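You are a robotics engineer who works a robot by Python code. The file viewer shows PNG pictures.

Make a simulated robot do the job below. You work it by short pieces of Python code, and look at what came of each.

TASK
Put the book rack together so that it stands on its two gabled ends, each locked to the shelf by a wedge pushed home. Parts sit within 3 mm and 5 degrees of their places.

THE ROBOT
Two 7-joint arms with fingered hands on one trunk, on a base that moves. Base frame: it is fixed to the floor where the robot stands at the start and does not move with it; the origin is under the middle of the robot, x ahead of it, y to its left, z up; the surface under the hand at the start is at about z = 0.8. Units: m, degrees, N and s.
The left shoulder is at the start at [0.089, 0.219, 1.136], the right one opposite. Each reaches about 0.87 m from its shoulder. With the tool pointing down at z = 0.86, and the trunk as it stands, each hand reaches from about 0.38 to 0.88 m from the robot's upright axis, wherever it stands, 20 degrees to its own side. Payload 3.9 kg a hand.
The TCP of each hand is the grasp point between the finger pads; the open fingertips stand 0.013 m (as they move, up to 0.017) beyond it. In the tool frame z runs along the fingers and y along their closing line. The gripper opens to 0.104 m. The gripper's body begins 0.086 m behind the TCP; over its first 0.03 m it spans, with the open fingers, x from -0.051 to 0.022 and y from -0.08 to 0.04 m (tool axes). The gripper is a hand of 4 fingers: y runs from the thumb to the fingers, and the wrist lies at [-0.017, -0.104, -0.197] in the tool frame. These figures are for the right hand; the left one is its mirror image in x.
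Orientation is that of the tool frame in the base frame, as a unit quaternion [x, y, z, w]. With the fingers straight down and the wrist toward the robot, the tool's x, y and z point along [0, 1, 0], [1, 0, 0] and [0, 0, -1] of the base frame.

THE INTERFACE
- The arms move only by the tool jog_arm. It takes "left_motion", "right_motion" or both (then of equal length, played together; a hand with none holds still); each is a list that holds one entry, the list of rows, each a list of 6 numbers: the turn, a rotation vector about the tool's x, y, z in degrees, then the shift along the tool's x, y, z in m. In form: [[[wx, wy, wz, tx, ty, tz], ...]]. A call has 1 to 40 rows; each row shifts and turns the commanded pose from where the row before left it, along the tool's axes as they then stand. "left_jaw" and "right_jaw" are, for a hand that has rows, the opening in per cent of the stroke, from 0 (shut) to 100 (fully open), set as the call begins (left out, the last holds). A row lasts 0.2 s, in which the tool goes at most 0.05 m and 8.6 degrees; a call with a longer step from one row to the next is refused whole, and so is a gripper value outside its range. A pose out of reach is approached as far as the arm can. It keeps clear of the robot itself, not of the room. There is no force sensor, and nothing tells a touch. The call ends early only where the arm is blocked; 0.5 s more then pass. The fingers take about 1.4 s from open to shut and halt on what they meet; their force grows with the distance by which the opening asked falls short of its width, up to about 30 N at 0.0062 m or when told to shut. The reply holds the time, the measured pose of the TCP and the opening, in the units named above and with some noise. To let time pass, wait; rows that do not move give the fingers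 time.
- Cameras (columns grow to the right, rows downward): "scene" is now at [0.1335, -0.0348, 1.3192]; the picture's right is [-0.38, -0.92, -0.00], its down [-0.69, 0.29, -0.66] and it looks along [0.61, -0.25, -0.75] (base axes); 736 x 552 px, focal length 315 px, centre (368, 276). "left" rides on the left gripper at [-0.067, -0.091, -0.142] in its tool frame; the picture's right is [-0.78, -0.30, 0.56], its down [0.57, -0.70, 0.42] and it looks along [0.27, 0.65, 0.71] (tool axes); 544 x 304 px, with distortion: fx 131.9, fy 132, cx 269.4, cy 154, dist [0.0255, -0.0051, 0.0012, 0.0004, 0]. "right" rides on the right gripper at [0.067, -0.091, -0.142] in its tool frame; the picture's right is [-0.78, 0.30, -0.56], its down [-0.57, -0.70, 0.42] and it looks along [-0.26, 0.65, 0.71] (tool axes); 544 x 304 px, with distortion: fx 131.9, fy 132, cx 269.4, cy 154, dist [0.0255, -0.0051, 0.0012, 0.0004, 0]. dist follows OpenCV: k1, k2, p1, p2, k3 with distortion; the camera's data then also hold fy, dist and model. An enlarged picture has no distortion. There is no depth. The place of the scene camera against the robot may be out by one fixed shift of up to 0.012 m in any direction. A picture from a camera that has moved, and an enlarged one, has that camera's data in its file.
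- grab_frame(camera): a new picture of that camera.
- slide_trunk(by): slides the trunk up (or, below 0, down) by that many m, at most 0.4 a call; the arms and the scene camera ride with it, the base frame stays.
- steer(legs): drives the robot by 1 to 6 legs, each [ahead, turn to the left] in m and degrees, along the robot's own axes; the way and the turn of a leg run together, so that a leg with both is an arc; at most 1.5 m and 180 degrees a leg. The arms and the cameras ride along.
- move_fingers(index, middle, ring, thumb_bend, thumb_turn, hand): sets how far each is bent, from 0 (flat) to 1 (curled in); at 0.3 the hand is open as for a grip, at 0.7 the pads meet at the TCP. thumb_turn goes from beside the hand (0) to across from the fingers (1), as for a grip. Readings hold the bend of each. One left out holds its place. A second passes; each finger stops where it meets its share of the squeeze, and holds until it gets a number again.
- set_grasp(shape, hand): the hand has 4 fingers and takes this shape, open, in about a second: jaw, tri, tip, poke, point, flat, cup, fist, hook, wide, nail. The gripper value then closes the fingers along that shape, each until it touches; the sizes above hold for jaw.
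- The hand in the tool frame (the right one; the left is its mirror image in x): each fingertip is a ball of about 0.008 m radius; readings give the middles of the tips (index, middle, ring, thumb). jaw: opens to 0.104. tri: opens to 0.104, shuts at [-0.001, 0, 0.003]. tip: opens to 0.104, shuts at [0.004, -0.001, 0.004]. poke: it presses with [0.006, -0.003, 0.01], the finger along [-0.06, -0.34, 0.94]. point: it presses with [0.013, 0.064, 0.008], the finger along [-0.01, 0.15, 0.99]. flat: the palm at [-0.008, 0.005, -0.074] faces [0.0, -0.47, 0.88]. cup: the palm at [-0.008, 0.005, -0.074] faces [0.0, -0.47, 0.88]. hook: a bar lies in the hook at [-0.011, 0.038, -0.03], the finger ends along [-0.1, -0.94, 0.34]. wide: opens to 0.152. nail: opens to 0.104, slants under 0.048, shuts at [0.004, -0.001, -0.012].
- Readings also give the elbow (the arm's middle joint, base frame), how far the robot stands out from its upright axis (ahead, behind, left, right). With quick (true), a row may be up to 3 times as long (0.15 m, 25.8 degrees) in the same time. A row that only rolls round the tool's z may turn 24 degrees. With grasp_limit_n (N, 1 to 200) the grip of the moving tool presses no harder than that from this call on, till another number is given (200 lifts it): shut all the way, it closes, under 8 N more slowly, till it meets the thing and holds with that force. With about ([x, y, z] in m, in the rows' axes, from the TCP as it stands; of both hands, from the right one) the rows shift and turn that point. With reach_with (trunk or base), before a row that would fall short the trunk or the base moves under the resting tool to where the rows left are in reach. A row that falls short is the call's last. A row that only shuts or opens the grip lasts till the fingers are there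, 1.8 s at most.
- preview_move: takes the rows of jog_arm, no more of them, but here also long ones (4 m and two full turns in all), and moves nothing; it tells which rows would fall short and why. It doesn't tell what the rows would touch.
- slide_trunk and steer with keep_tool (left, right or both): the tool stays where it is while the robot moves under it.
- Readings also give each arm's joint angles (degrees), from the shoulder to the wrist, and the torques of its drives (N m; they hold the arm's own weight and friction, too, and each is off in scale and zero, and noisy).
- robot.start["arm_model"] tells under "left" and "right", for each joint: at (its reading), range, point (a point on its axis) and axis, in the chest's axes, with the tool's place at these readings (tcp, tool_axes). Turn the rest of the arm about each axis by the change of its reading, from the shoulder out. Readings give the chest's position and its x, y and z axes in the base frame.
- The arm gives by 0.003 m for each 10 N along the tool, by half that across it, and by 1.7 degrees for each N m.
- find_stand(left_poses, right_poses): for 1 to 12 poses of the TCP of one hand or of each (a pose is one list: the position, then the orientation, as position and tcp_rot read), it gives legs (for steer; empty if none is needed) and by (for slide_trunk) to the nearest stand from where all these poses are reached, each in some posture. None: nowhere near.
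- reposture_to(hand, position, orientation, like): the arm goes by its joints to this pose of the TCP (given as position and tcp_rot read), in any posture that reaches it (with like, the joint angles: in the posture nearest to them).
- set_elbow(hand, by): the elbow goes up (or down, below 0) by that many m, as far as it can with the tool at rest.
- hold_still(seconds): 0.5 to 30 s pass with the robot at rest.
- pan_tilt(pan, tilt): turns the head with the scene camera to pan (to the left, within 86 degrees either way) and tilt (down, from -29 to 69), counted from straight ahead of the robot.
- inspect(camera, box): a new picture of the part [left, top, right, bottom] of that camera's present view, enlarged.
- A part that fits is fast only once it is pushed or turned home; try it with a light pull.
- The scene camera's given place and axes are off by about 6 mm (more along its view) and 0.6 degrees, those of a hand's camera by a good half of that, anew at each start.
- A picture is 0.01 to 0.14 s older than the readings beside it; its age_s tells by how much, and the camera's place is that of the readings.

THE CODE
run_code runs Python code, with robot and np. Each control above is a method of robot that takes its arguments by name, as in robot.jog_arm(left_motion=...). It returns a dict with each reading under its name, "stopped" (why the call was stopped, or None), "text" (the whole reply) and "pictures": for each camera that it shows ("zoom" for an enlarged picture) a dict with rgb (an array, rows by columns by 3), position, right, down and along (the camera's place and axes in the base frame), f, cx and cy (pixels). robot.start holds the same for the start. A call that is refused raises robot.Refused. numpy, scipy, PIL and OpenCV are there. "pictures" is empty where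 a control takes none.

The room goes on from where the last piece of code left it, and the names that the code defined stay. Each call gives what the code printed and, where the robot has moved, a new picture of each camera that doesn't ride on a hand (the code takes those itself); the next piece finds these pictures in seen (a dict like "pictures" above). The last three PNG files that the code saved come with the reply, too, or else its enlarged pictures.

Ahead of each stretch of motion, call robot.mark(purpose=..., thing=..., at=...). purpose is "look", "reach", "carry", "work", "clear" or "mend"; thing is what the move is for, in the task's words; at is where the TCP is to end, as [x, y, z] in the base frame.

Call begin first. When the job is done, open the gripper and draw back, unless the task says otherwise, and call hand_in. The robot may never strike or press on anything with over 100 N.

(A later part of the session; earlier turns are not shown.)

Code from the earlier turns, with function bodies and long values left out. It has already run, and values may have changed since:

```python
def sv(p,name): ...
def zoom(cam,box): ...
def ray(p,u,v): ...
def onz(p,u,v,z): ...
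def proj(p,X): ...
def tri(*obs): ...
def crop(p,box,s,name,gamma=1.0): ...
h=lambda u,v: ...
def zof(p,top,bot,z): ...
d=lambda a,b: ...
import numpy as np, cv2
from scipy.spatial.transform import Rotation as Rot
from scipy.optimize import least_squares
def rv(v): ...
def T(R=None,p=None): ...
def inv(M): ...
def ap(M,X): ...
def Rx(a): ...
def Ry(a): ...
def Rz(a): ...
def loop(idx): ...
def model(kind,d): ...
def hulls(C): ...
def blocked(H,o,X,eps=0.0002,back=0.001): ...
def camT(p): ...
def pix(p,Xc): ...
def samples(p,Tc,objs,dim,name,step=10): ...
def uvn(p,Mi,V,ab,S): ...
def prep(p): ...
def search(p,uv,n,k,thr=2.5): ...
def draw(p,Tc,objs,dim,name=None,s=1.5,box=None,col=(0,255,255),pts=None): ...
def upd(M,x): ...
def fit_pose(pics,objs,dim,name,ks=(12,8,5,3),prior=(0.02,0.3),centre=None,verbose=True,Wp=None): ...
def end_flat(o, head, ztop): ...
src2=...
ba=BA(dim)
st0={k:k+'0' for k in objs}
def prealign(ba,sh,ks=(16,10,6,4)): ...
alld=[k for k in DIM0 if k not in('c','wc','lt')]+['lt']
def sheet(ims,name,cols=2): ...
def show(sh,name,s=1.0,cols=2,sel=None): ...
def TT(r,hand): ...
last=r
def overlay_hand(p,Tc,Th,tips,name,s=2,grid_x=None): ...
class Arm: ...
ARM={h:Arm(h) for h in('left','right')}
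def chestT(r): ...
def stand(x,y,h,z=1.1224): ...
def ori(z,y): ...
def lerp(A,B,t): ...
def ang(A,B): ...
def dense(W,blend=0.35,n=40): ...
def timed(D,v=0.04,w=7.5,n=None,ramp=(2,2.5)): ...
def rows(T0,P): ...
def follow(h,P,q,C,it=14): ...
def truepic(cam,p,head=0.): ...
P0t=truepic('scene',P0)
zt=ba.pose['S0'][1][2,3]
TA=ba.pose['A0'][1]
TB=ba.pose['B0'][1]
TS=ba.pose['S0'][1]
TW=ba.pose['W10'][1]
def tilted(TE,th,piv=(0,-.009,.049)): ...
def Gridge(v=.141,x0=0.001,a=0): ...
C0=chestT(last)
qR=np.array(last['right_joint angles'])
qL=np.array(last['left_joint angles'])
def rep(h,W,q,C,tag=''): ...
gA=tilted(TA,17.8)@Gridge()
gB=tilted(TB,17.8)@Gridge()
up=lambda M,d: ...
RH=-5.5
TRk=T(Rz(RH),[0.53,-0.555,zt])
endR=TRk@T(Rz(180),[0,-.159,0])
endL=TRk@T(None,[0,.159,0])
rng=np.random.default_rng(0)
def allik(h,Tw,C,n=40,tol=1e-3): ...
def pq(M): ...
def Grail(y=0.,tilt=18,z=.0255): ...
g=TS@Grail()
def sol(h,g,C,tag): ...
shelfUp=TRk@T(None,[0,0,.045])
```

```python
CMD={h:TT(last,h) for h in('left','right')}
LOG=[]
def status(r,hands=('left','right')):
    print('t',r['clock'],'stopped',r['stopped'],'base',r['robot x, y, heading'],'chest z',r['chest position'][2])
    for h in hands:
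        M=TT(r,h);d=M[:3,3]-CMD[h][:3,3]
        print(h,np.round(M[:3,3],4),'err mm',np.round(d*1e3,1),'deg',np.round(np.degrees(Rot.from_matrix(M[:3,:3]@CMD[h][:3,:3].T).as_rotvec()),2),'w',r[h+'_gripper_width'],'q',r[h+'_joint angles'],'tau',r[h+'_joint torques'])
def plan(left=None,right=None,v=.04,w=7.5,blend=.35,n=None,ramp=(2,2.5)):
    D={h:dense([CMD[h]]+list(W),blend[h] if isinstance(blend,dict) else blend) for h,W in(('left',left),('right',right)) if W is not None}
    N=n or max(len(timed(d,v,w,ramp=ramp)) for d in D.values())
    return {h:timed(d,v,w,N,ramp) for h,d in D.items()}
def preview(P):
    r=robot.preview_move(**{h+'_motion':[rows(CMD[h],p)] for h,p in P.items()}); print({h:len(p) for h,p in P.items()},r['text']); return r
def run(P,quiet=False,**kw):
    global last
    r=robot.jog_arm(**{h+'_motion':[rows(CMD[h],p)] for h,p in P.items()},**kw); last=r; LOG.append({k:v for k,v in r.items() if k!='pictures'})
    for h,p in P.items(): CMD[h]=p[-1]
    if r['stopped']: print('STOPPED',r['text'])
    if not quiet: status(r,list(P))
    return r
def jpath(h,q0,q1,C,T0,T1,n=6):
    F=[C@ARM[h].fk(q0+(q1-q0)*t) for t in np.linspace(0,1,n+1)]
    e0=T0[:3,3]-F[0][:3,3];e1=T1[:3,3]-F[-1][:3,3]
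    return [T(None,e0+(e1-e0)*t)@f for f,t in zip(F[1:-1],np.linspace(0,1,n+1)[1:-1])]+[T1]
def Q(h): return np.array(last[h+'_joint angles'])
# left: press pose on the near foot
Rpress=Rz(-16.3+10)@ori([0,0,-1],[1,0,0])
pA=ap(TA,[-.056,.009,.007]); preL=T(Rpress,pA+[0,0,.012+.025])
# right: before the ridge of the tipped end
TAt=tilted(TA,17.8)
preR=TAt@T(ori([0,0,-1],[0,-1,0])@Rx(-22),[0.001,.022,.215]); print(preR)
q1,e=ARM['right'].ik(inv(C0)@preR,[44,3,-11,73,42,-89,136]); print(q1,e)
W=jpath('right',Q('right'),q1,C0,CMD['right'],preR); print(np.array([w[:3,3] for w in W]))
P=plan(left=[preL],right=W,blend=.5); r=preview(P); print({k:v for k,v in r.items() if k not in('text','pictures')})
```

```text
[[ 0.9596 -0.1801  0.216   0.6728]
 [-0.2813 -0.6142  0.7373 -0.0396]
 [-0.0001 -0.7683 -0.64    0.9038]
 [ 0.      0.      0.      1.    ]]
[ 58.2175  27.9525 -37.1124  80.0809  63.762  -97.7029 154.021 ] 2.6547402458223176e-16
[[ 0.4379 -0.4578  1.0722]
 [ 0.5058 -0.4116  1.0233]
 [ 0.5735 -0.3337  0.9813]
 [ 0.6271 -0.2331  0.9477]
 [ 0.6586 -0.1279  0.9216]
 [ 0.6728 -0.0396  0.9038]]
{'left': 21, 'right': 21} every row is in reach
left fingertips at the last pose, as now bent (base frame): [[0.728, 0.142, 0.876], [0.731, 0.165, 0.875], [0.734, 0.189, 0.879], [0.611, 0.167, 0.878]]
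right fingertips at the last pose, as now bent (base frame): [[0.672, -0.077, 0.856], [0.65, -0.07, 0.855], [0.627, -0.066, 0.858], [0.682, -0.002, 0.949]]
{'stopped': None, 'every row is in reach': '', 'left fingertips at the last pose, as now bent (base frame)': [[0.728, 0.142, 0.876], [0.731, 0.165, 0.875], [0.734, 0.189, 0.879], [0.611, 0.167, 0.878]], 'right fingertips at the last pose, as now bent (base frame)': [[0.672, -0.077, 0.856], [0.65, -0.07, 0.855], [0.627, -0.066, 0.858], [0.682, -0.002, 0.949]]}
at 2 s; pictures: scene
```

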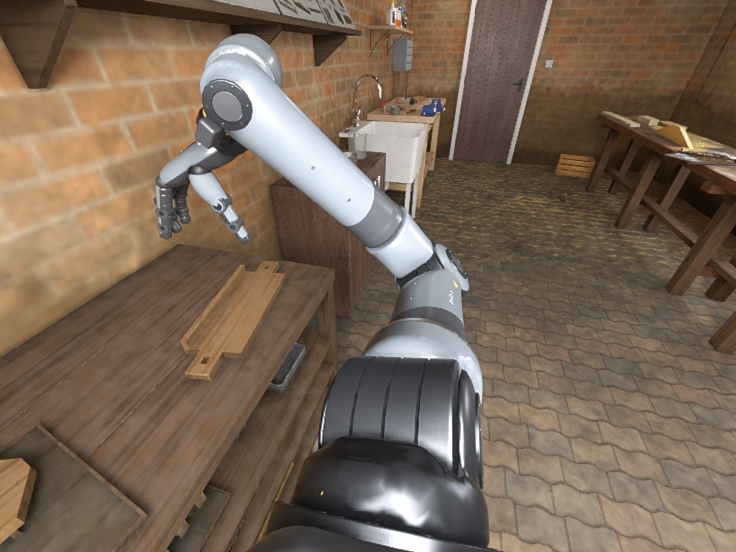

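```python
robot.mark(purpose='look',thing='gabled ends',at=[0.383,-0.472,1.124])
last=robot.pan_tilt(pan=-3,tilt=45)
zz=[zoom('scene',b) for b in([255,195,377,287],[370,205,492,297],[370,265,492,357])]
SH=ba.add('scene',zz,st0); prealign(ba,SH,(8,5,4))
robot.mark(purpose='reach',thing='first gabled end',at=[float(x) for x in preR[:3,3]])
r=run(P,left_jaw=0,right_jaw=38)
print(r['left_fingertips'],r['right_fingertips'],r['right_bend'],r['left_bend'])
def handpics(name='h.png'):
    ps={h:robot.grab_frame(camera=h)['pictures'][h] for h in('left','right')}
    sheet([cv2.resize(ps[h]['rgb'],None,fx=1.8,fy=1.8,interpolation=cv2.INTER_CUBIC) for h in ps],name,1); return ps
hp=handpics(); show(SH,'a.png',1,sel=[0,1])
```

```text
scene [-0.7  0.9 -0.1] [ 0.06  0.02 -0.02] 0.2445318866464964
STOPPED clock: 8.0
left_position: [0.6555, 0.1218, 0.934]
left_tcp_rot: [0.743, 0.669, 0.007, -0.001]
left_gripper_width: 0.0
left_shape: jaw
left_bend: [0.7, 0.71, 0.71, 0.7, 1.0]
left_fingertips: [[-0.0067, 0.0044, 0.004], [0.0119, 0.0027, 0.0033], [0.0298, 0.0038, 0.0], [0.0003, -0.0072, 0.0035]]
left_joint angles: [48.5, 41.6, -38.8, 102.0, 37.9, -82.6, 45.8]
left_joint torques: [15.5, 5.81, 7.88, 3.69, -1.58, 0.53, 0.29]
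left_elbow: [0.3049, 0.364, 1.0041]
right_position: [0.6388, -0.1717, 0.9315]
right_tcp_rot: [0.855, 0.031, 0.067, -0.513]
right_gripper_width: 0.0386
right_shape: jaw
right_bend: [0.55, 0.55, 0.55, 0.56, 1.0]
right_fingertips: [[0.0086, 0.0277, 0.0041], [-0.0112, 0.0271, 0.0041], [-0.032, 0.0282, 0.0005], [0.0006, -0.028, 0.0031]]
right_joint angles: [46.4, 52.4, -30.1, 93.6, 83.3, -86.8, 127.1]
right_joint torques: [24.63, 8.17, 7.31, 4.82, -0.6, 0.49, 0.01]
right_elbow: [0.2774, -0.4151, 1.0323]
left joints allow a turn about the tool's z of: [120.0, -60.0]
right joints allow a turn about the tool's z of: [70.0, -190.0]
trunk travel left (down, up): [-0.575, 0.365]
robot x, y, heading: [0.0006, -0.0006, -0.3]
stands out: [0.703, 0.235, 0.439, 0.5]
chest position: [-0.0052, -0.0066, 1.1207]
chest axes: [[1.0, -0.0031, 0.0047], [0.003, 1.0, 0.0068], [-0.0048, -0.0068, 1.0]]
head pan, tilt: [-2.9, 45.1]
stopped in row 18 (left hand): the arm was blocked; the commanded pose is now the measured one
t 8.0 stopped stopped in row 18 (left hand): the arm was blocked; the commanded pose is now the measured one base [0.0006, -0.0006, -0.3] chest z 1.1207
left [0.6555 0.1218 0.934 ] err mm [-16.2 -37.5  55.4] deg [ 0.62 -0.52  0.3 ] w 0.0 q [48.5, 41.6, -38.8, 102.0, 37.9, -82.6, 45.8] tau [15.5, 5.81, 7.88, 3.69, -1.58, 0.53, 0.29]
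right [ 0.6388 -0.1717  0.9315] err mm [ -34.  -132.1   27.7] deg [ 10.41 -10.1   16.21] w 0.0386 q [46.4, 52.4, -30.1, 93.6, 83.3, -86.8, 127.1] tau [24.63, 8.17, 7.31, 4.82, -0.6, 0.49, 0.01]
[[-0.0067, 0.0044, 0.004], [0.0119, 0.0027, 0.0033], [0.0298, 0.0038, 0.0], [0.0003, -0.0072, 0.0035]] [[0.0086, 0.0277, 0.0041], [-0.0112, 0.0271, 0.0041], [-0.032, 0.0282, 0.0005], [0.0006, -0.028, 0.0031]] [0.55, 0.55, 0.55, 0.56, 1.0] [0.7, 0.71, 0.71, 0.7, 1.0]
at 8 s; pictures: scene, h.png, a.png
```

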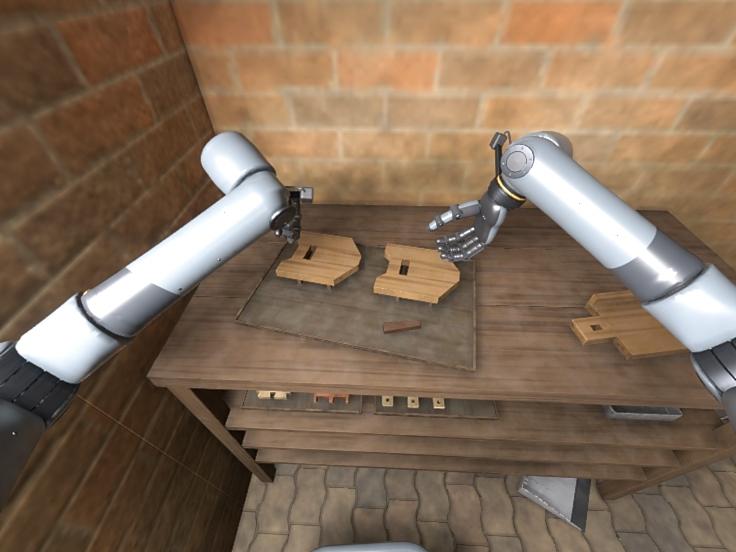

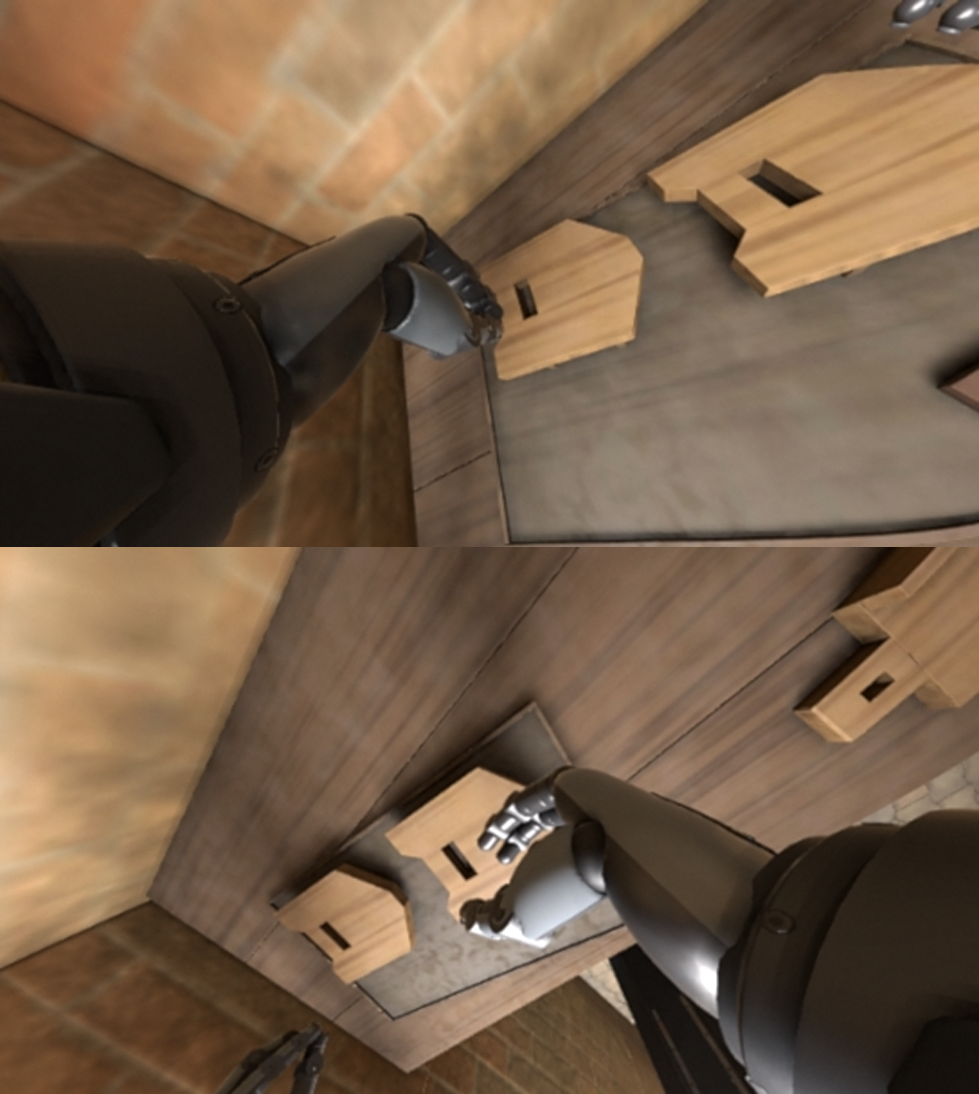

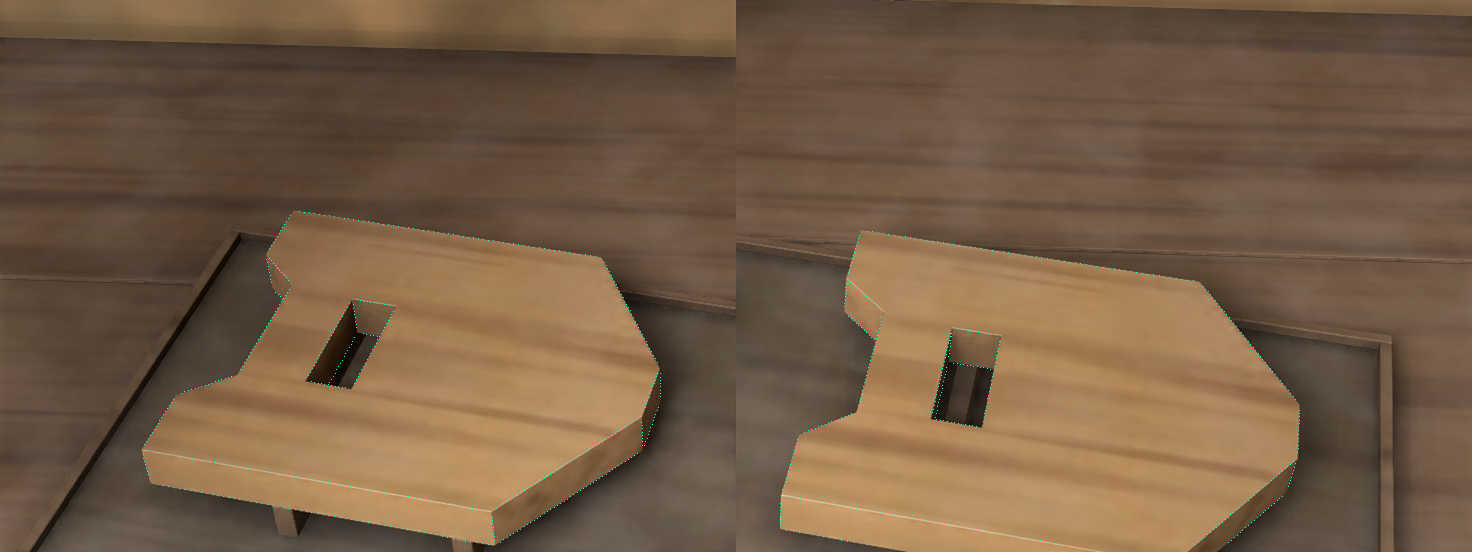

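```python
Pn=truepic('scene',seen['scene'])
for q in [(247,497),(232,551),(243,510)]: print('floor line',onz(Pn,*q,0.0))
print('table corners',onz(Pn,147,376,zt))
# wall corner: vertical line
a=ray(Pn,172,0);b=ray(Pn,213,128); print('corner bearing',np.degrees(np.arctan2(a[1],a[0])),np.degrees(np.arctan2(b[1],b[0])),Pn['position'])
a=ray(P0t,80,178);print(np.degrees(np.arctan2(a[1],a[0])),P0t['position'])
r=robot.grab_frame(camera='scene'); print(r['text'][:600])
F,Pj,Aj=ARM['left'].fk(Q('left'),True); print(ap(chestT(last),Pj))
```

```text
floor line [0.3957 0.4086 0.    ]
floor line [0.2532 0.4248 0.    ]
floor line [0.3589 0.4141 0.    ]
table corners [0.433  0.374  0.8032]
corner bearing 22.209826509056743 22.491656617120597 [ 0.1396 -0.0113  1.327 ]
23.219717653174488 [ 0.1355 -0.0331  1.321 ]
taken
[[0.0651 0.1469 1.1222]
 [0.0806 0.2143 1.1293]
 [0.1401 0.2641 1.0905]
 [0.3    0.3603 1.0066]
 [0.3844 0.2884 1.029 ]
 [0.5509 0.1475 1.1287]
 [0.5843 0.1444 1.0851]]
at 8 s; pictures: none, as the robot has not moved
```

```python
robot.mark(purpose='mend',thing='left elbow off the wall',at=last['left_position'])
last=r=robot.set_elbow(hand='left',by=-0.07)
for h_ in CMD: CMD[h_]=TT(r,h_)
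status(r); print(r['left_elbow'],r['stands out'],r['chest position'],r['chest axes'])
```

```text
t 9.5 stopped stopped (left hand): the arm was blocked; the commanded pose is now the measured one base [0.0009, -0.0006, -0.2] chest z 1.1223
left [0.6579 0.1156 0.937 ] err mm [0. 0. 0.] deg [0. 0. 0.] w 0.0 q [49.6, 40.2, -38.9, 101.7, 37.5, -84.0, 46.2] tau [13.84, 4.74, 8.04, 2.7, -1.38, 0.49, 0.18]
right [ 0.6447 -0.1675  0.93  ] err mm [0. 0. 0.] deg [0. 0. 0.] w 0.0386 q [46.1, 52.5, -29.7, 93.9, 83.3, -86.4, 127.4] tau [24.76, 8.79, 7.41, 4.93, -0.82, 0.44, 0.11]
[0.3094, 0.3612, 1.0058] [0.706, 0.235, 0.435, 0.497] [-0.001, -0.0028, 1.1223] [[1.0, -0.0013, 0.0001], [0.0013, 1.0, 0.0024], [-0.0001, -0.0024, 1.0]]
at 10 s; pictures: scene
```

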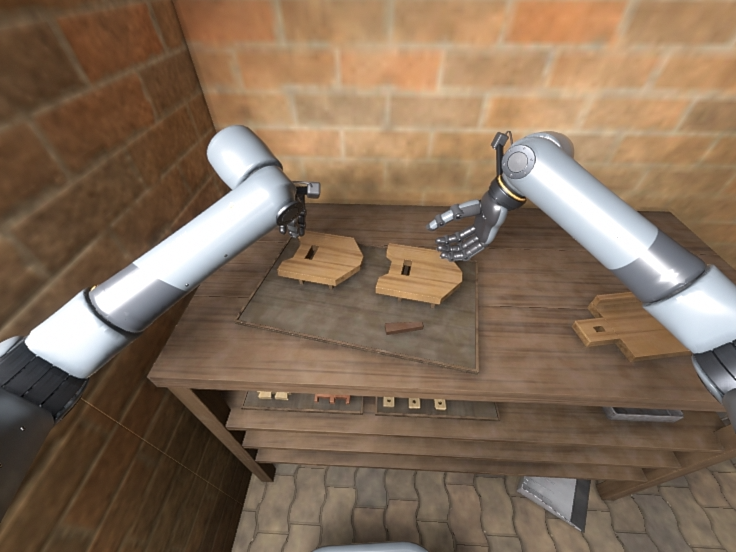

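```python
Rpress=Rz(22)@ori([0,0,-1],[1,0,0])
tgt=T(Rpress,[0.668,0.10,0.937])
robot.mark(purpose='mend',thing='left elbow off the wall',at=[0.668,0.10,0.937])
P=plan(left=[tgt],w=6); r=run(P); print(r['left_elbow'],r['stands out'],r['chest position'],r['chest axes'])
```

```text
t 12.4 stopped None base [0.0006, -0.0006, -0.2] chest z 1.1224
left [0.6677 0.1031 0.9364] err mm [-0.3  3.1 -0.6] deg [-0.32 -0.06  0.33] w 0.0 q [54.8, 30.7, -43.0, 93.4, 25.0, -98.6, 71.5] tau [16.96, 2.68, 7.03, 3.13, -1.45, 0.31, 0.18]
[0.3319, 0.3059, 1.0058] [0.713, 0.235, 0.386, 0.494] [-0.0004, 0.0015, 1.1224] [[1.0, -0.0015, -0.0002], [0.0015, 1.0, 0.0001], [0.0002, -0.0001, 1.0]]
at 13 s; pictures: scene
```

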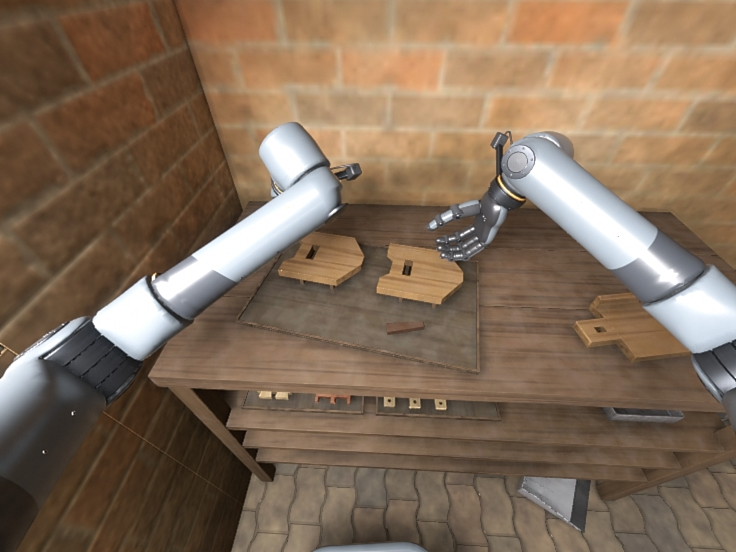

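```python
def autozoom(cam,pts,head=0.,margin=8,minw=None,full=None):
    """zoom on world points"""
    p=full or robot.grab_frame(camera=cam)['pictures'][cam]
    Xc=ap(inv(ba.camtrue(cam,p,head)),np.array(pts)); Xc=Xc[Xc[:,2]>.02]
    if len(Xc)==0: return None
    uv=pix(p,Xc);H,Wd=p['rgb'].shape[:2]
    lo=np.maximum(uv.min(0)-margin,0);hi=np.minimum(uv.max(0)+margin,[Wd,H])
    if (hi-lo).min()<12: return None
    c=(lo+hi)/2;w=max(hi[0]-lo[0],(hi[1]-lo[1])*Wd/H,minw or Wd/6);w=min(w,Wd);hh=w*H/Wd
    x0=np.clip(c[0]-w/2,0,Wd-w);y0=np.clip(c[1]-hh/2,0,H-hh)
    return zoom(cam,[int(x0),int(y0),int(min(Wd,x0+w)),int(min(H,y0+hh))])
def verts(kind,M,f=None):
    V=model(kind,ba.dim)[0]
    if f is not None: V=V[f(V)]
    return ap(M,V)
def shoot(cam,groups,head=0.):
    full=robot.grab_frame(camera=cam)['pictures'][cam]
    return [z for z in (autozoom(cam,g,head,full=full) for g in groups) if z is not None]
gs=[verts('end',TA),verts('end',TB),verts('wedge',TW),verts('shelf',TS,lambda V:V[:,1]>0)]
sL=ba.add('left',shoot('left',gs[:3]),st0); sR=ba.add('right',shoot('right',gs),st0)
print([round(p['f']) for p in sL['pics']+sR['pics']])
show(sL,'a.png',1.4); show(sR,'b.png',1.4)
```

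```text
[385, 127, 127, 482, 378, 795, 359]
at 20 s; pictures: a.png, b.png
```

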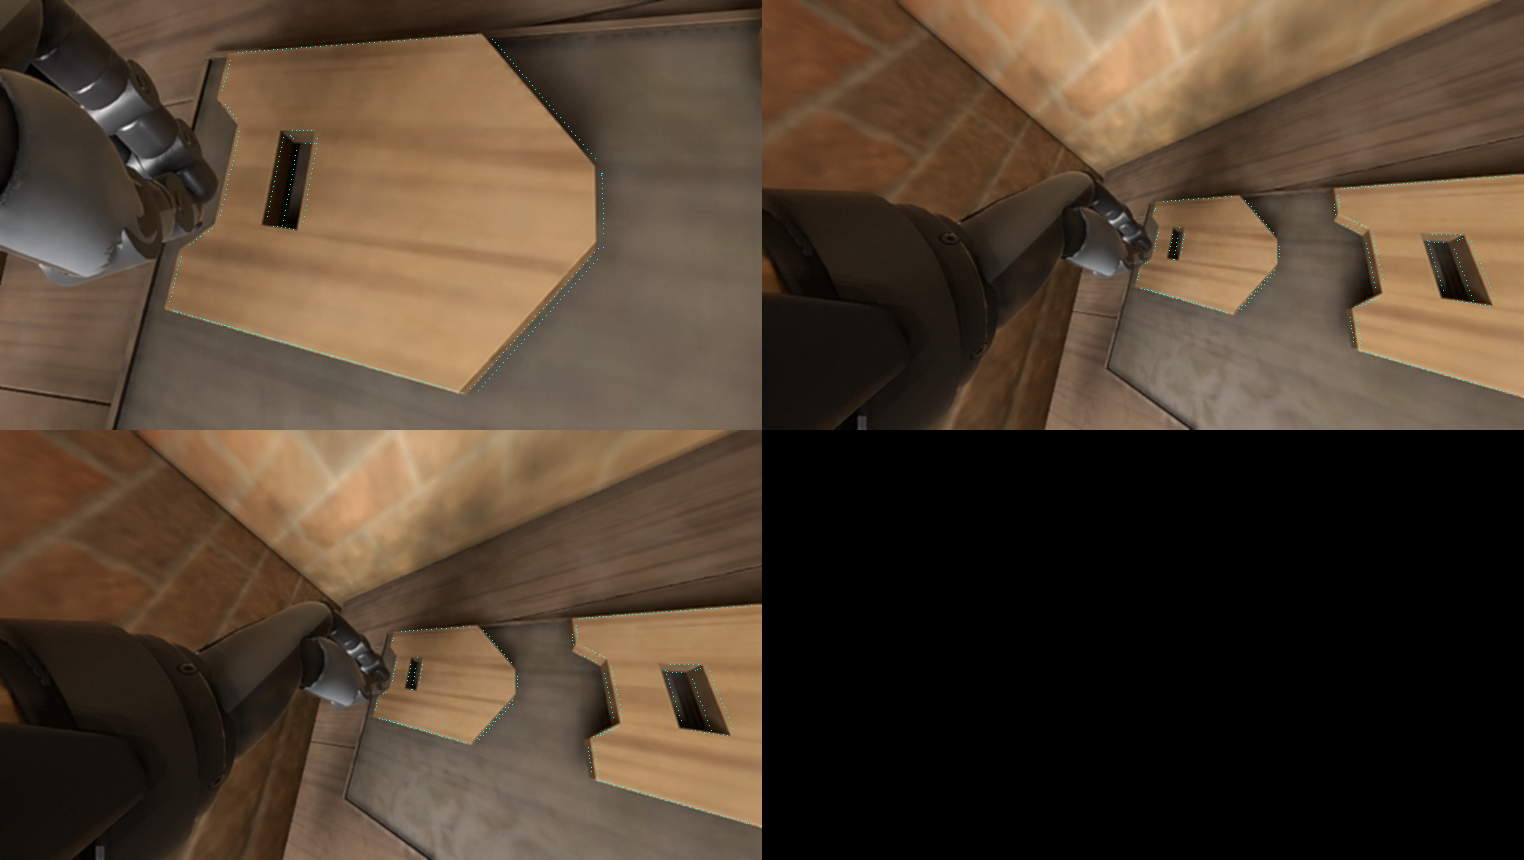

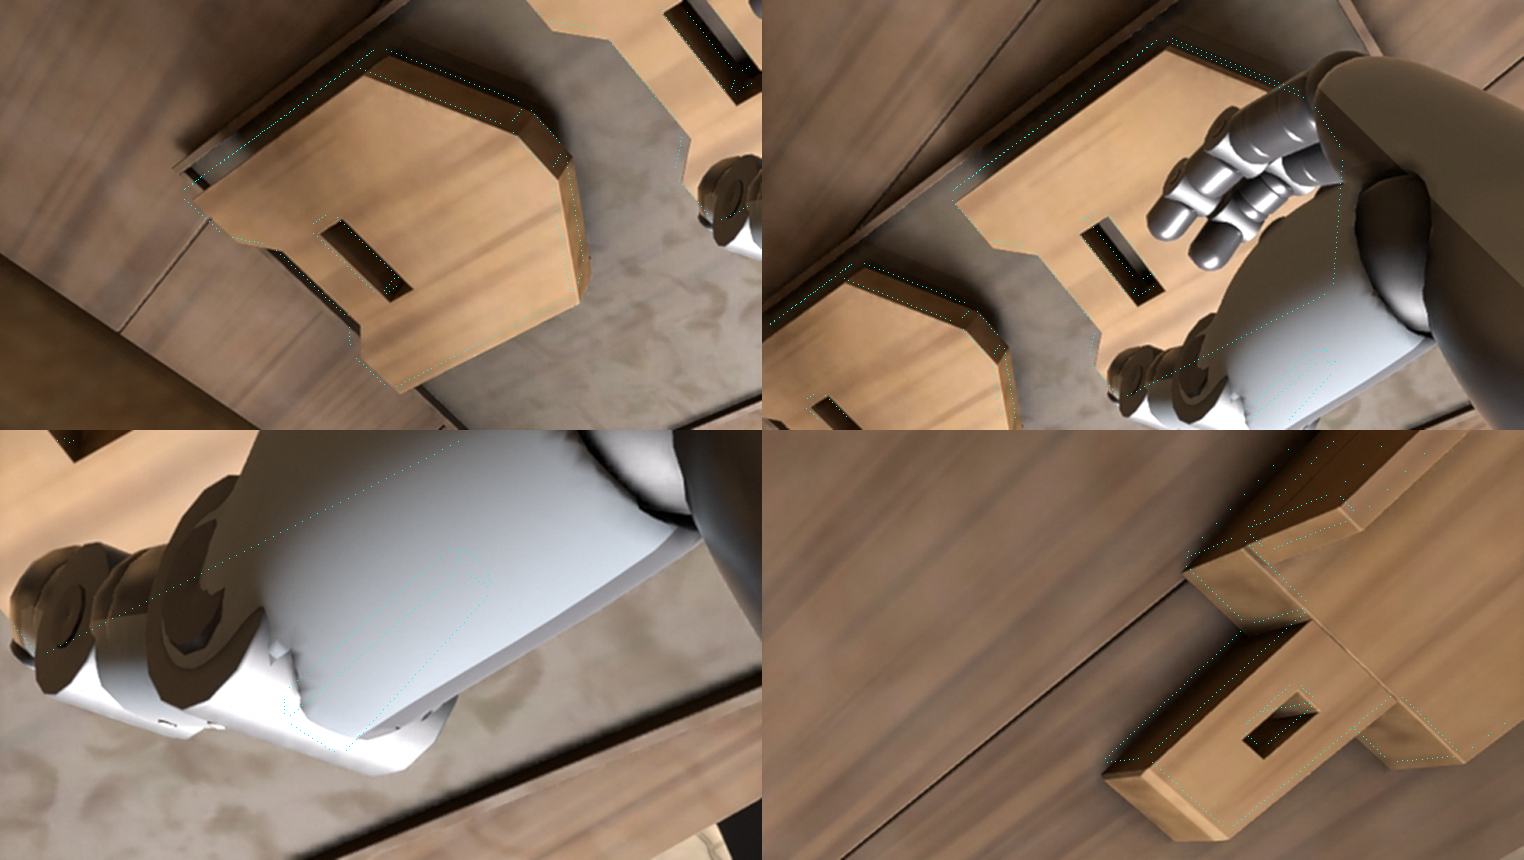

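```python
src2=src2.replace("""                Ti=inv(s.camtrue(sh['cam'],sh['pics'][0],sh['head'],x[idx[('s',i)]],x[idx[sh['cam']]],x[idx['shift']]))
                for p,k,ab,S,q,n in sh['M']:
""","""                pl=None
                for p,k,ab,S,q,n in sh['M']:
                    if p is not pl: Ti=inv(s.camtrue(sh['cam'],p,sh['head'],x[idx[('s',i)]],x[idx[sh['cam']]],x[idx['shift']]));pl=p
""")
exec(src2); ba.__class__=BA
def camT(p):
    if '_T' not in p or (p['_T'][:3,3]!=p['position']).any():
        R=np.stack([p['right'],p['down'],p['along']],1);U,_,Vt=np.linalg.svd(R);p['_T']=T(U@Vt,p['position'])
    return p['_T']
def prealign(ba,sh,ks=(14,10,6,4),pr=(1000,100)):
    for k in ks:
        ba.match(k,[sh]); V={kk:model(kk,ba.dim)[0] for kk in('end','shelf','wedge')}
        def res(dx):
            return np.concatenate([((uvn(p,inv(ba.camtrue(sh['cam'],p,sh['head'],dx))@ba.pose[o][1],V[ba.pose[o][0]],ab,S)[0]-q)*n).sum(1) for p,o,ab,S,q,n in sh['M']]+[np.repeat(dx*np.r_[[pr[0]/3]*3,[pr[1]]*3],k*2)])
        o=least_squares(res,sh['dx'],loss='cauchy',f_scale=k/3,x_scale=1e-3); sh['dx']=o.x
    print(sh['cam'],np.round(sh['dx'][:3]*1e3,1),np.round(np.degrees(sh['dx'][3:]),2),np.median(abs(o.fun)))
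sL['pics']=sL['pics'][:2]; sR['pics']=[sR['pics'][i] for i in(0,1,3)]
print([p['position'] for p in sL['pics']+sR['pics']])
prealign(ba,sL);prealign(ba,sR)
ba.match(3); ba.solve(fs=3,dims=alld,verbose=False); ba.solve(fs=.8,dims=alld,verbose=False); ba.match(3); ba.solve(fs=.8,dims=alld)
print([np.round(np.r_[sh['dx'][:3]*1e3,np.degrees(sh['dx'][3:])],2) for sh in ba.shots])
show(sL,'a.png',1.4); show(sR,'b.png',1.4)
```

```text
[array([0.6095, 0.009 , 1.0788]), array([0.6095, 0.009 , 1.0788]), array([ 0.6869, -0.2488,  1.0855]), array([ 0.6869, -0.2488,  1.0855]), array([ 0.6869, -0.2488,  1.0855])]
left [ 2.2 -0.3 -0.5] [-0.03  0.04  0.1 ] 0.17886122824740397
right [-2.  -5.4 -2.3] [-0.17 -0.16  0.13] 0.30226926317747876
med [0.17, 0.17, 0.25, 0.22, 0.21, 0.2, 0.2, 0.25, 0.22, 0.48, 0.15, 0.19, 0.22, 0.27, 0.17, 0.11, 0.05, 0.17, 0.25, 0.14, 0.61, 0.06, 0.39, 0.13, 0.16, 0.17, 0.13, 0.19, 0.13, 0.24, 0.07, 0.19, 0.19, 0.16, 0.67] cost 270.0 3801
scene [-1.36  0.84  3.54 -0.12 -0.16 -0.27] +- [0.52 1.72 1.58 0.04 0.06 0.06]
left [-0.42  2.19 -4.6  -0.19  0.1  -0.07] +- [0.63 0.8  1.52 0.1  0.09 0.09]
right [-1.35 -1.51  2.3  -0.06 -0.03 -0.05] +- [0.88 0.53 1.29 0.06 0.05 0.07]
shift [-3.1  2.4  5.6] {'W': 74.93, 'fi': 44.42, 'aw': 28.03, 'ah': 18.02, 'hs': 135.14, 'H': 174.99, 'rw': 14.06, 'T': 17.73, 'mw': 25.26, 'm0': 44.84, 'm1': 63.53, 'Ws': 65.29, 'L': 150.02, 'Ts': 17.04, 'wt': 25.18, 'h0': 15.98, 'h1': 35.44, 'hw': 6.54, 'tr': 11.9, 'hr': 21.04, 'ri': 1.76, 'Lw': 75.48, 'wh': 10.35, 'wp': 5.51, 'tw': 5.64, 'sk': -0.0, 'lt': 62.15}
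A0 [0.7233 0.1531 0.8333] [0.7 1.3 0.9]
B0 [ 0.6607 -0.0622  0.8333] [0.6 1.3 0.8]
S0 [ 0.4911 -0.6448  0.8036] [1.1 0.6 1.3]
W10 [ 0.5069 -0.1307  0.8142] [1.3 0.8 0.6]
[array([ 0.04, -0.02,  0.05,  0.  , -0.  ,  0.  ]), array([ 0.01, -0.02, -0.01, -0.  ,  0.01, -0.  ]), array([-0.1 , -0.03, -0.06, -0.  , -0.01, -0.01]), array([ 0.06,  0.02, -0.06,  0.  ,  0.02, -0.02]), array([-0.05,  0.04, -0.03,  0.  , -0.01, -0.  ]), array([ 0.1 ,  0.05,  0.04, -0.  ,  0.01,  0.01]), array([-0.07, -0.04,  0.07, -0.  , -0.02,  0.02])]
at 20 s; pictures: a.png, b.png
```

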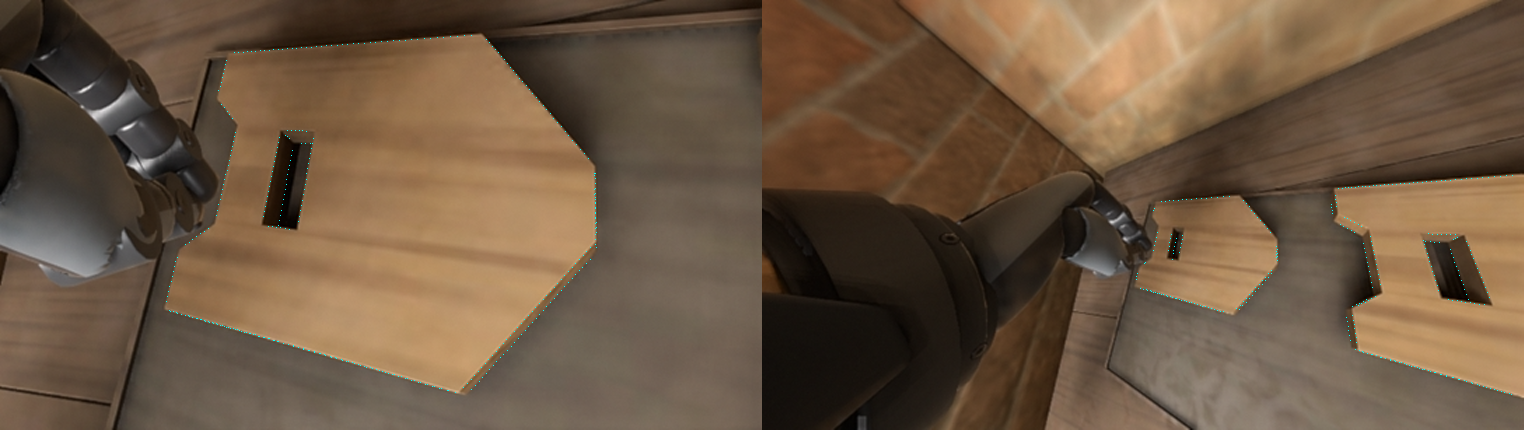

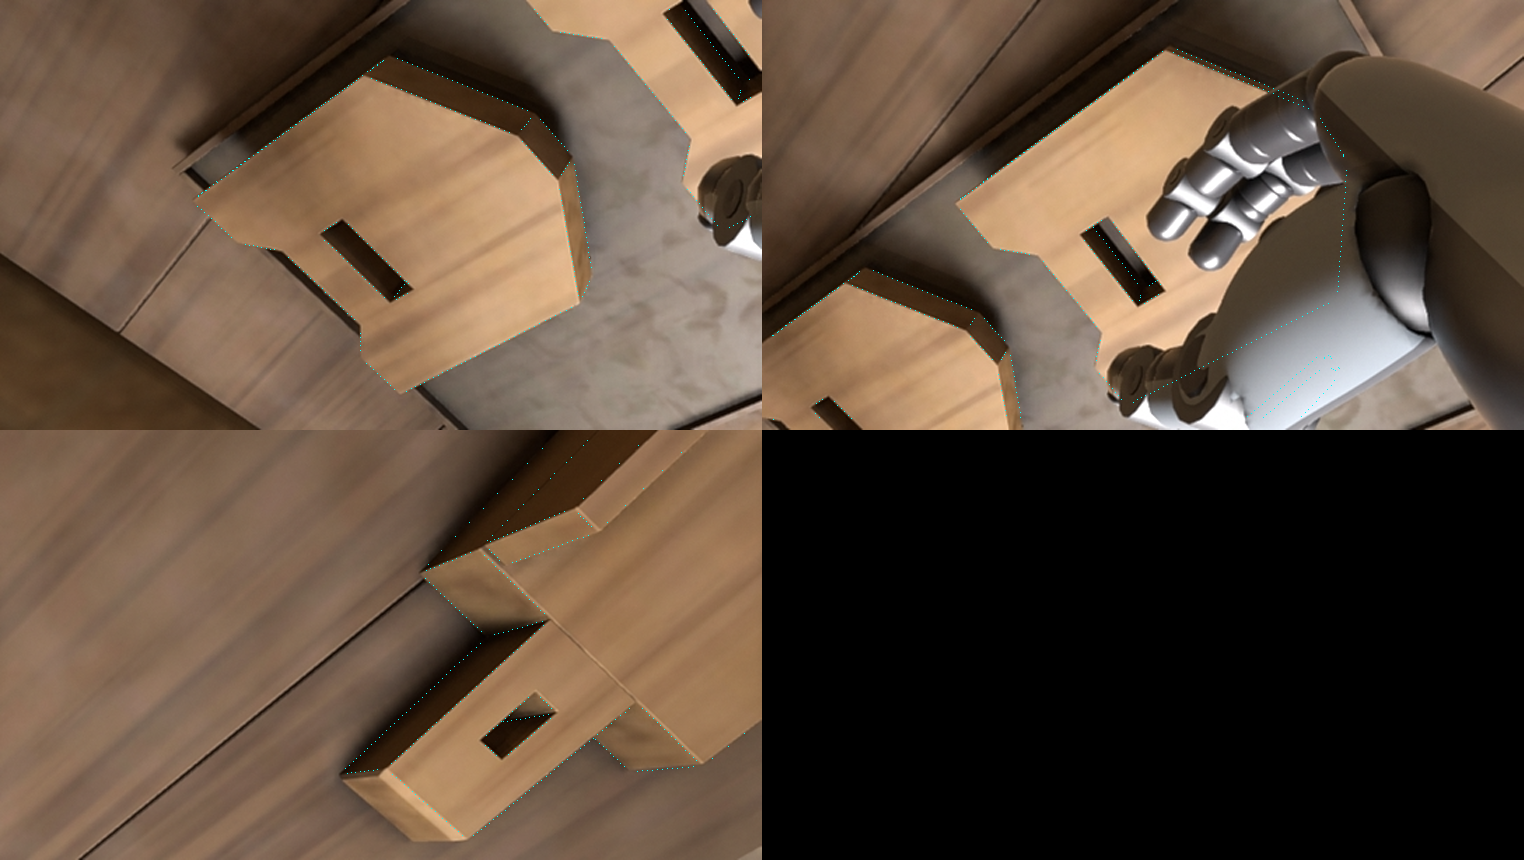

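```python
TA=ba.pose['A0'][1]; TB=ba.pose['B0'][1]; TS=ba.pose['S0'][1]; TW=ba.pose['W10'][1]; zt=TS[2,3]
def elbow_circle(h,Tw,C,zs):
    A=ARM[h];q=Q(h);out=[]
    for z in zs:
        def f(q):
            F,P,_=A.fk(q,True);F=C@F
            return np.r_[F[:3,3]-Tw[:3,3],.25*Rot.from_matrix(F[:3,:3]@Tw[:3,:3].T).as_rotvec(),ap(C,P[3])[2]-z]
        o=least_squares(f,q); out.append((np.round(ap(C,A.fk(o.x,True)[1][3]),3).tolist(),np.round(o.x).astype(int).tolist(),round(o.cost,6)))
    return out
C0=stand(0,0,-.1)
pA=ap(TA,[-.056,.009,.008])
for yaw,tl in((22,0),(35,0),(22,10)):
    Rp=Rz(yaw)@ori([0,0,-1],[1,0,0])@Rx(tl)
    print(yaw,tl,elbow_circle('left',T(Rp,pA+[0,0,0]),C0,[1.005,.97,.94]))
r=robot.grab_frame(camera='left'); print({k:v for k,v in r.items() if k!='pictures'})
```

```text
22 0 [([0.303, 0.369, 1.005], [50, 43, -54, 95, 29, -83, 78], np.float64(0.0)), ([0.293, 0.347, 0.97], [44, 36, -45, 93, 21, -86, 71], np.float64(0.0)), ([0.283, 0.319, 0.94], [39, 28, -36, 92, 13, -89, 63], np.float64(0.0))]
35 0 [([0.315, 0.35, 1.005], [52, 39, -55, 92, 27, -91, 89], np.float64(0.0)), ([0.304, 0.328, 0.97], [46, 32, -46, 90, 18, -94, 82], np.float64(0.0)), ([0.293, 0.298, 0.94], [41, 24, -37, 87, 8, -96, 74], np.float64(0.0))]
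22 10 [([0.314, 0.352, 1.005], [51, 39, -49, 89, 38, -87, 70], np.float64(0.0)), ([0.305, 0.325, 0.97], [46, 31, -38, 87, 28, -91, 63], np.float64(0.0)), ([0.296, 0.286, 0.94], [42, 21, -27, 84, 16, -94, 55], np.float64(0.0))]
{'stopped': None, 'text': 'taken', 'taken': ''}
at 22 s; pictures: none, as the robot has not moved
```

```python
pA=ap(TA,[0,.009,.024]); print(pA)
for yaw,tl in((22,0),(35,0),(35,8),(45,5)):
    Rp=Rz(yaw)@ori([0,0,-1],[1,0,0])@Rx(tl)
    print(yaw,tl,elbow_circle('left',T(Rp,pA+[0,0,0.004]),C0,[1.02,1.005,.97]))
```

```text
[0.7166 0.13   0.8423]
22 0 [([0.337, 0.32, 1.02], [58, 35, -58, 79, 31, -79, 76], np.float64(0.0)), ([0.333, 0.312, 1.005], [55, 32, -53, 79, 27, -81, 73], np.float64(0.0)), ([0.321, 0.283, 0.97], [50, 23, -40, 76, 16, -84, 64], np.float64(0.0))]
35 0 [([0.345, 0.297, 1.02], [60, 30, -58, 75, 29, -87, 86], np.float64(0.0)), ([0.34, 0.288, 1.005], [57, 27, -53, 74, 24, -88, 83], np.float64(0.0)), ([0.327, 0.255, 0.97], [51, 18, -39, 70, 10, -90, 74], np.float64(0.0))]
35 8 [([0.348, 0.284, 1.02], [60, 27, -52, 69, 34, -88, 80], np.float64(0.0)), ([0.344, 0.272, 1.005], [58, 24, -46, 68, 28, -90, 76], np.float64(0.0)), ([0.329, 0.22, 0.97], [52, 10, -25, 63, 6, -92, 64], np.float64(0.0))]
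45 5 [([0.351, 0.271, 1.02], [61, 25, -53, 67, 30, -92, 90], np.float64(0.0)), ([0.346, 0.259, 1.005], [59, 22, -47, 65, 24, -94, 86], np.float64(0.0)), ([0.328, 0.203, 0.97], [53, 7, -24, 60, -1, -94, 73], np.float64(0.0))]
at 22 s; pictures: none, as the robot has not moved
```

```python
Rpress=Rz(24)@ori([0,0,-1],[1,0,0])
vdir=TA[:3,2]
touch=T(Rpress,ap(TA,[0,.009,.023])+[0,0,.0118])
pressed=T(None,-.0045*vdir+[0,0,-.0080])@touch
TAt=tilted(TA,17.8)
preR=TAt@T(ori([0,0,-1],[0,-1,0])@Rx(-20),[0.001,.016,.208])
robot.mark(purpose='reach',thing='first gabled end',at=[float(x) for x in preR[:3,3]])
P=plan(left=[up(touch,.03),up(touch,.003)],right=[preR],v=.03,w=5,blend=.6); preview(P)
r=run(P); print(r['left_elbow'],r['stands out'])
if not r['stopped']:
    robot.mark(purpose='work',thing='first gabled end',at=[float(x) for x in pressed[:3,3]])
    r=run(plan(left=[touch,pressed],v=.003,blend=.3,ramp=(1,1)))
    print(r['left_elbow'],r['stands out'],r['left_fingertips'])
hp=handpics()
zs_=shoot('scene',[verts('end',TAt)]); zr_=shoot('right',[verts('end',TAt)]); zl_=shoot('left',[verts('end',TAt)])
def PP(*a): return [(p,ba.camtrue(c,p,last['robot x, y, heading'][2])) for c,ps in a for p in ps]
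pics=PP(('scene',zs_),('right',zr_),('left',zl_))
ob={'A':('end',TAt),'B':('end',TB)}
sheet([draw(p,Tc,ob,ba.dim,None,1.2) for p,Tc in pics],'a.png')
```

```text
{'left': 7, 'right': 7} every row is in reach
left fingertips at the last pose, as now bent (base frame): [[0.723, 0.129, 0.852], [0.715, 0.145, 0.853], [0.708, 0.163, 0.856], [0.714, 0.135, 0.855]]
right fingertips at the last pose, as now bent (base frame): [[0.674, -0.046, 0.873], [0.655, -0.04, 0.873], [0.634, -0.037, 0.874], [0.675, -0.011, 0.917]]
t 24.7 stopped None base [0.0006, -0.0006, -0.2] chest z 1.1219
left [0.7149 0.1333 0.8566] err mm [-2.   2.3 -0.5] deg [-0.23  0.28  0.24] w 0.0 q [53.9, 29.1, -47.2, 77.9, 23.4, -84.6, 71.0] tau [17.38, 4.04, 6.79, 3.57, -1.69, 0.23, 0.29]
right [ 0.6704 -0.0304  0.895 ] err mm [-0.2  1.9 -1.7] deg [-0.39 -0.09 -0.02] w 0.0386 q [60.4, 32.7, -44.5, 82.3, 70.6, -90.9, 156.7] tau [27.63, 4.88, 6.83, 4.96, -1.1, 0.3, 0.06]
[0.3297, 0.3024, 0.9939] [0.762, 0.235, 0.382, 0.39]
t 26.6 stopped None base [0.0006, -0.0006, -0.2] chest z 1.1219
left [0.7173 0.1378 0.8483] err mm [-0.8  2.5  2.2] deg [-0.35  0.09  0.24] w 0.0 q [53.2, 29.1, -47.4, 77.1, 23.0, -83.0, 70.9] tau [15.71, 4.3, 5.69, 2.17, -1.22, 0.03, 0.23]
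[0.3275, 0.3042, 0.9914] [0.763, 0.235, 0.383, 0.39] [[-0.0068, 0.0033, 0.005], [0.0119, 0.0027, 0.0033], [0.0298, 0.0038, 0.0], [0.0013, -0.0019, 0.0013]]
at 33 s; pictures: scene, h.png, a.png
```

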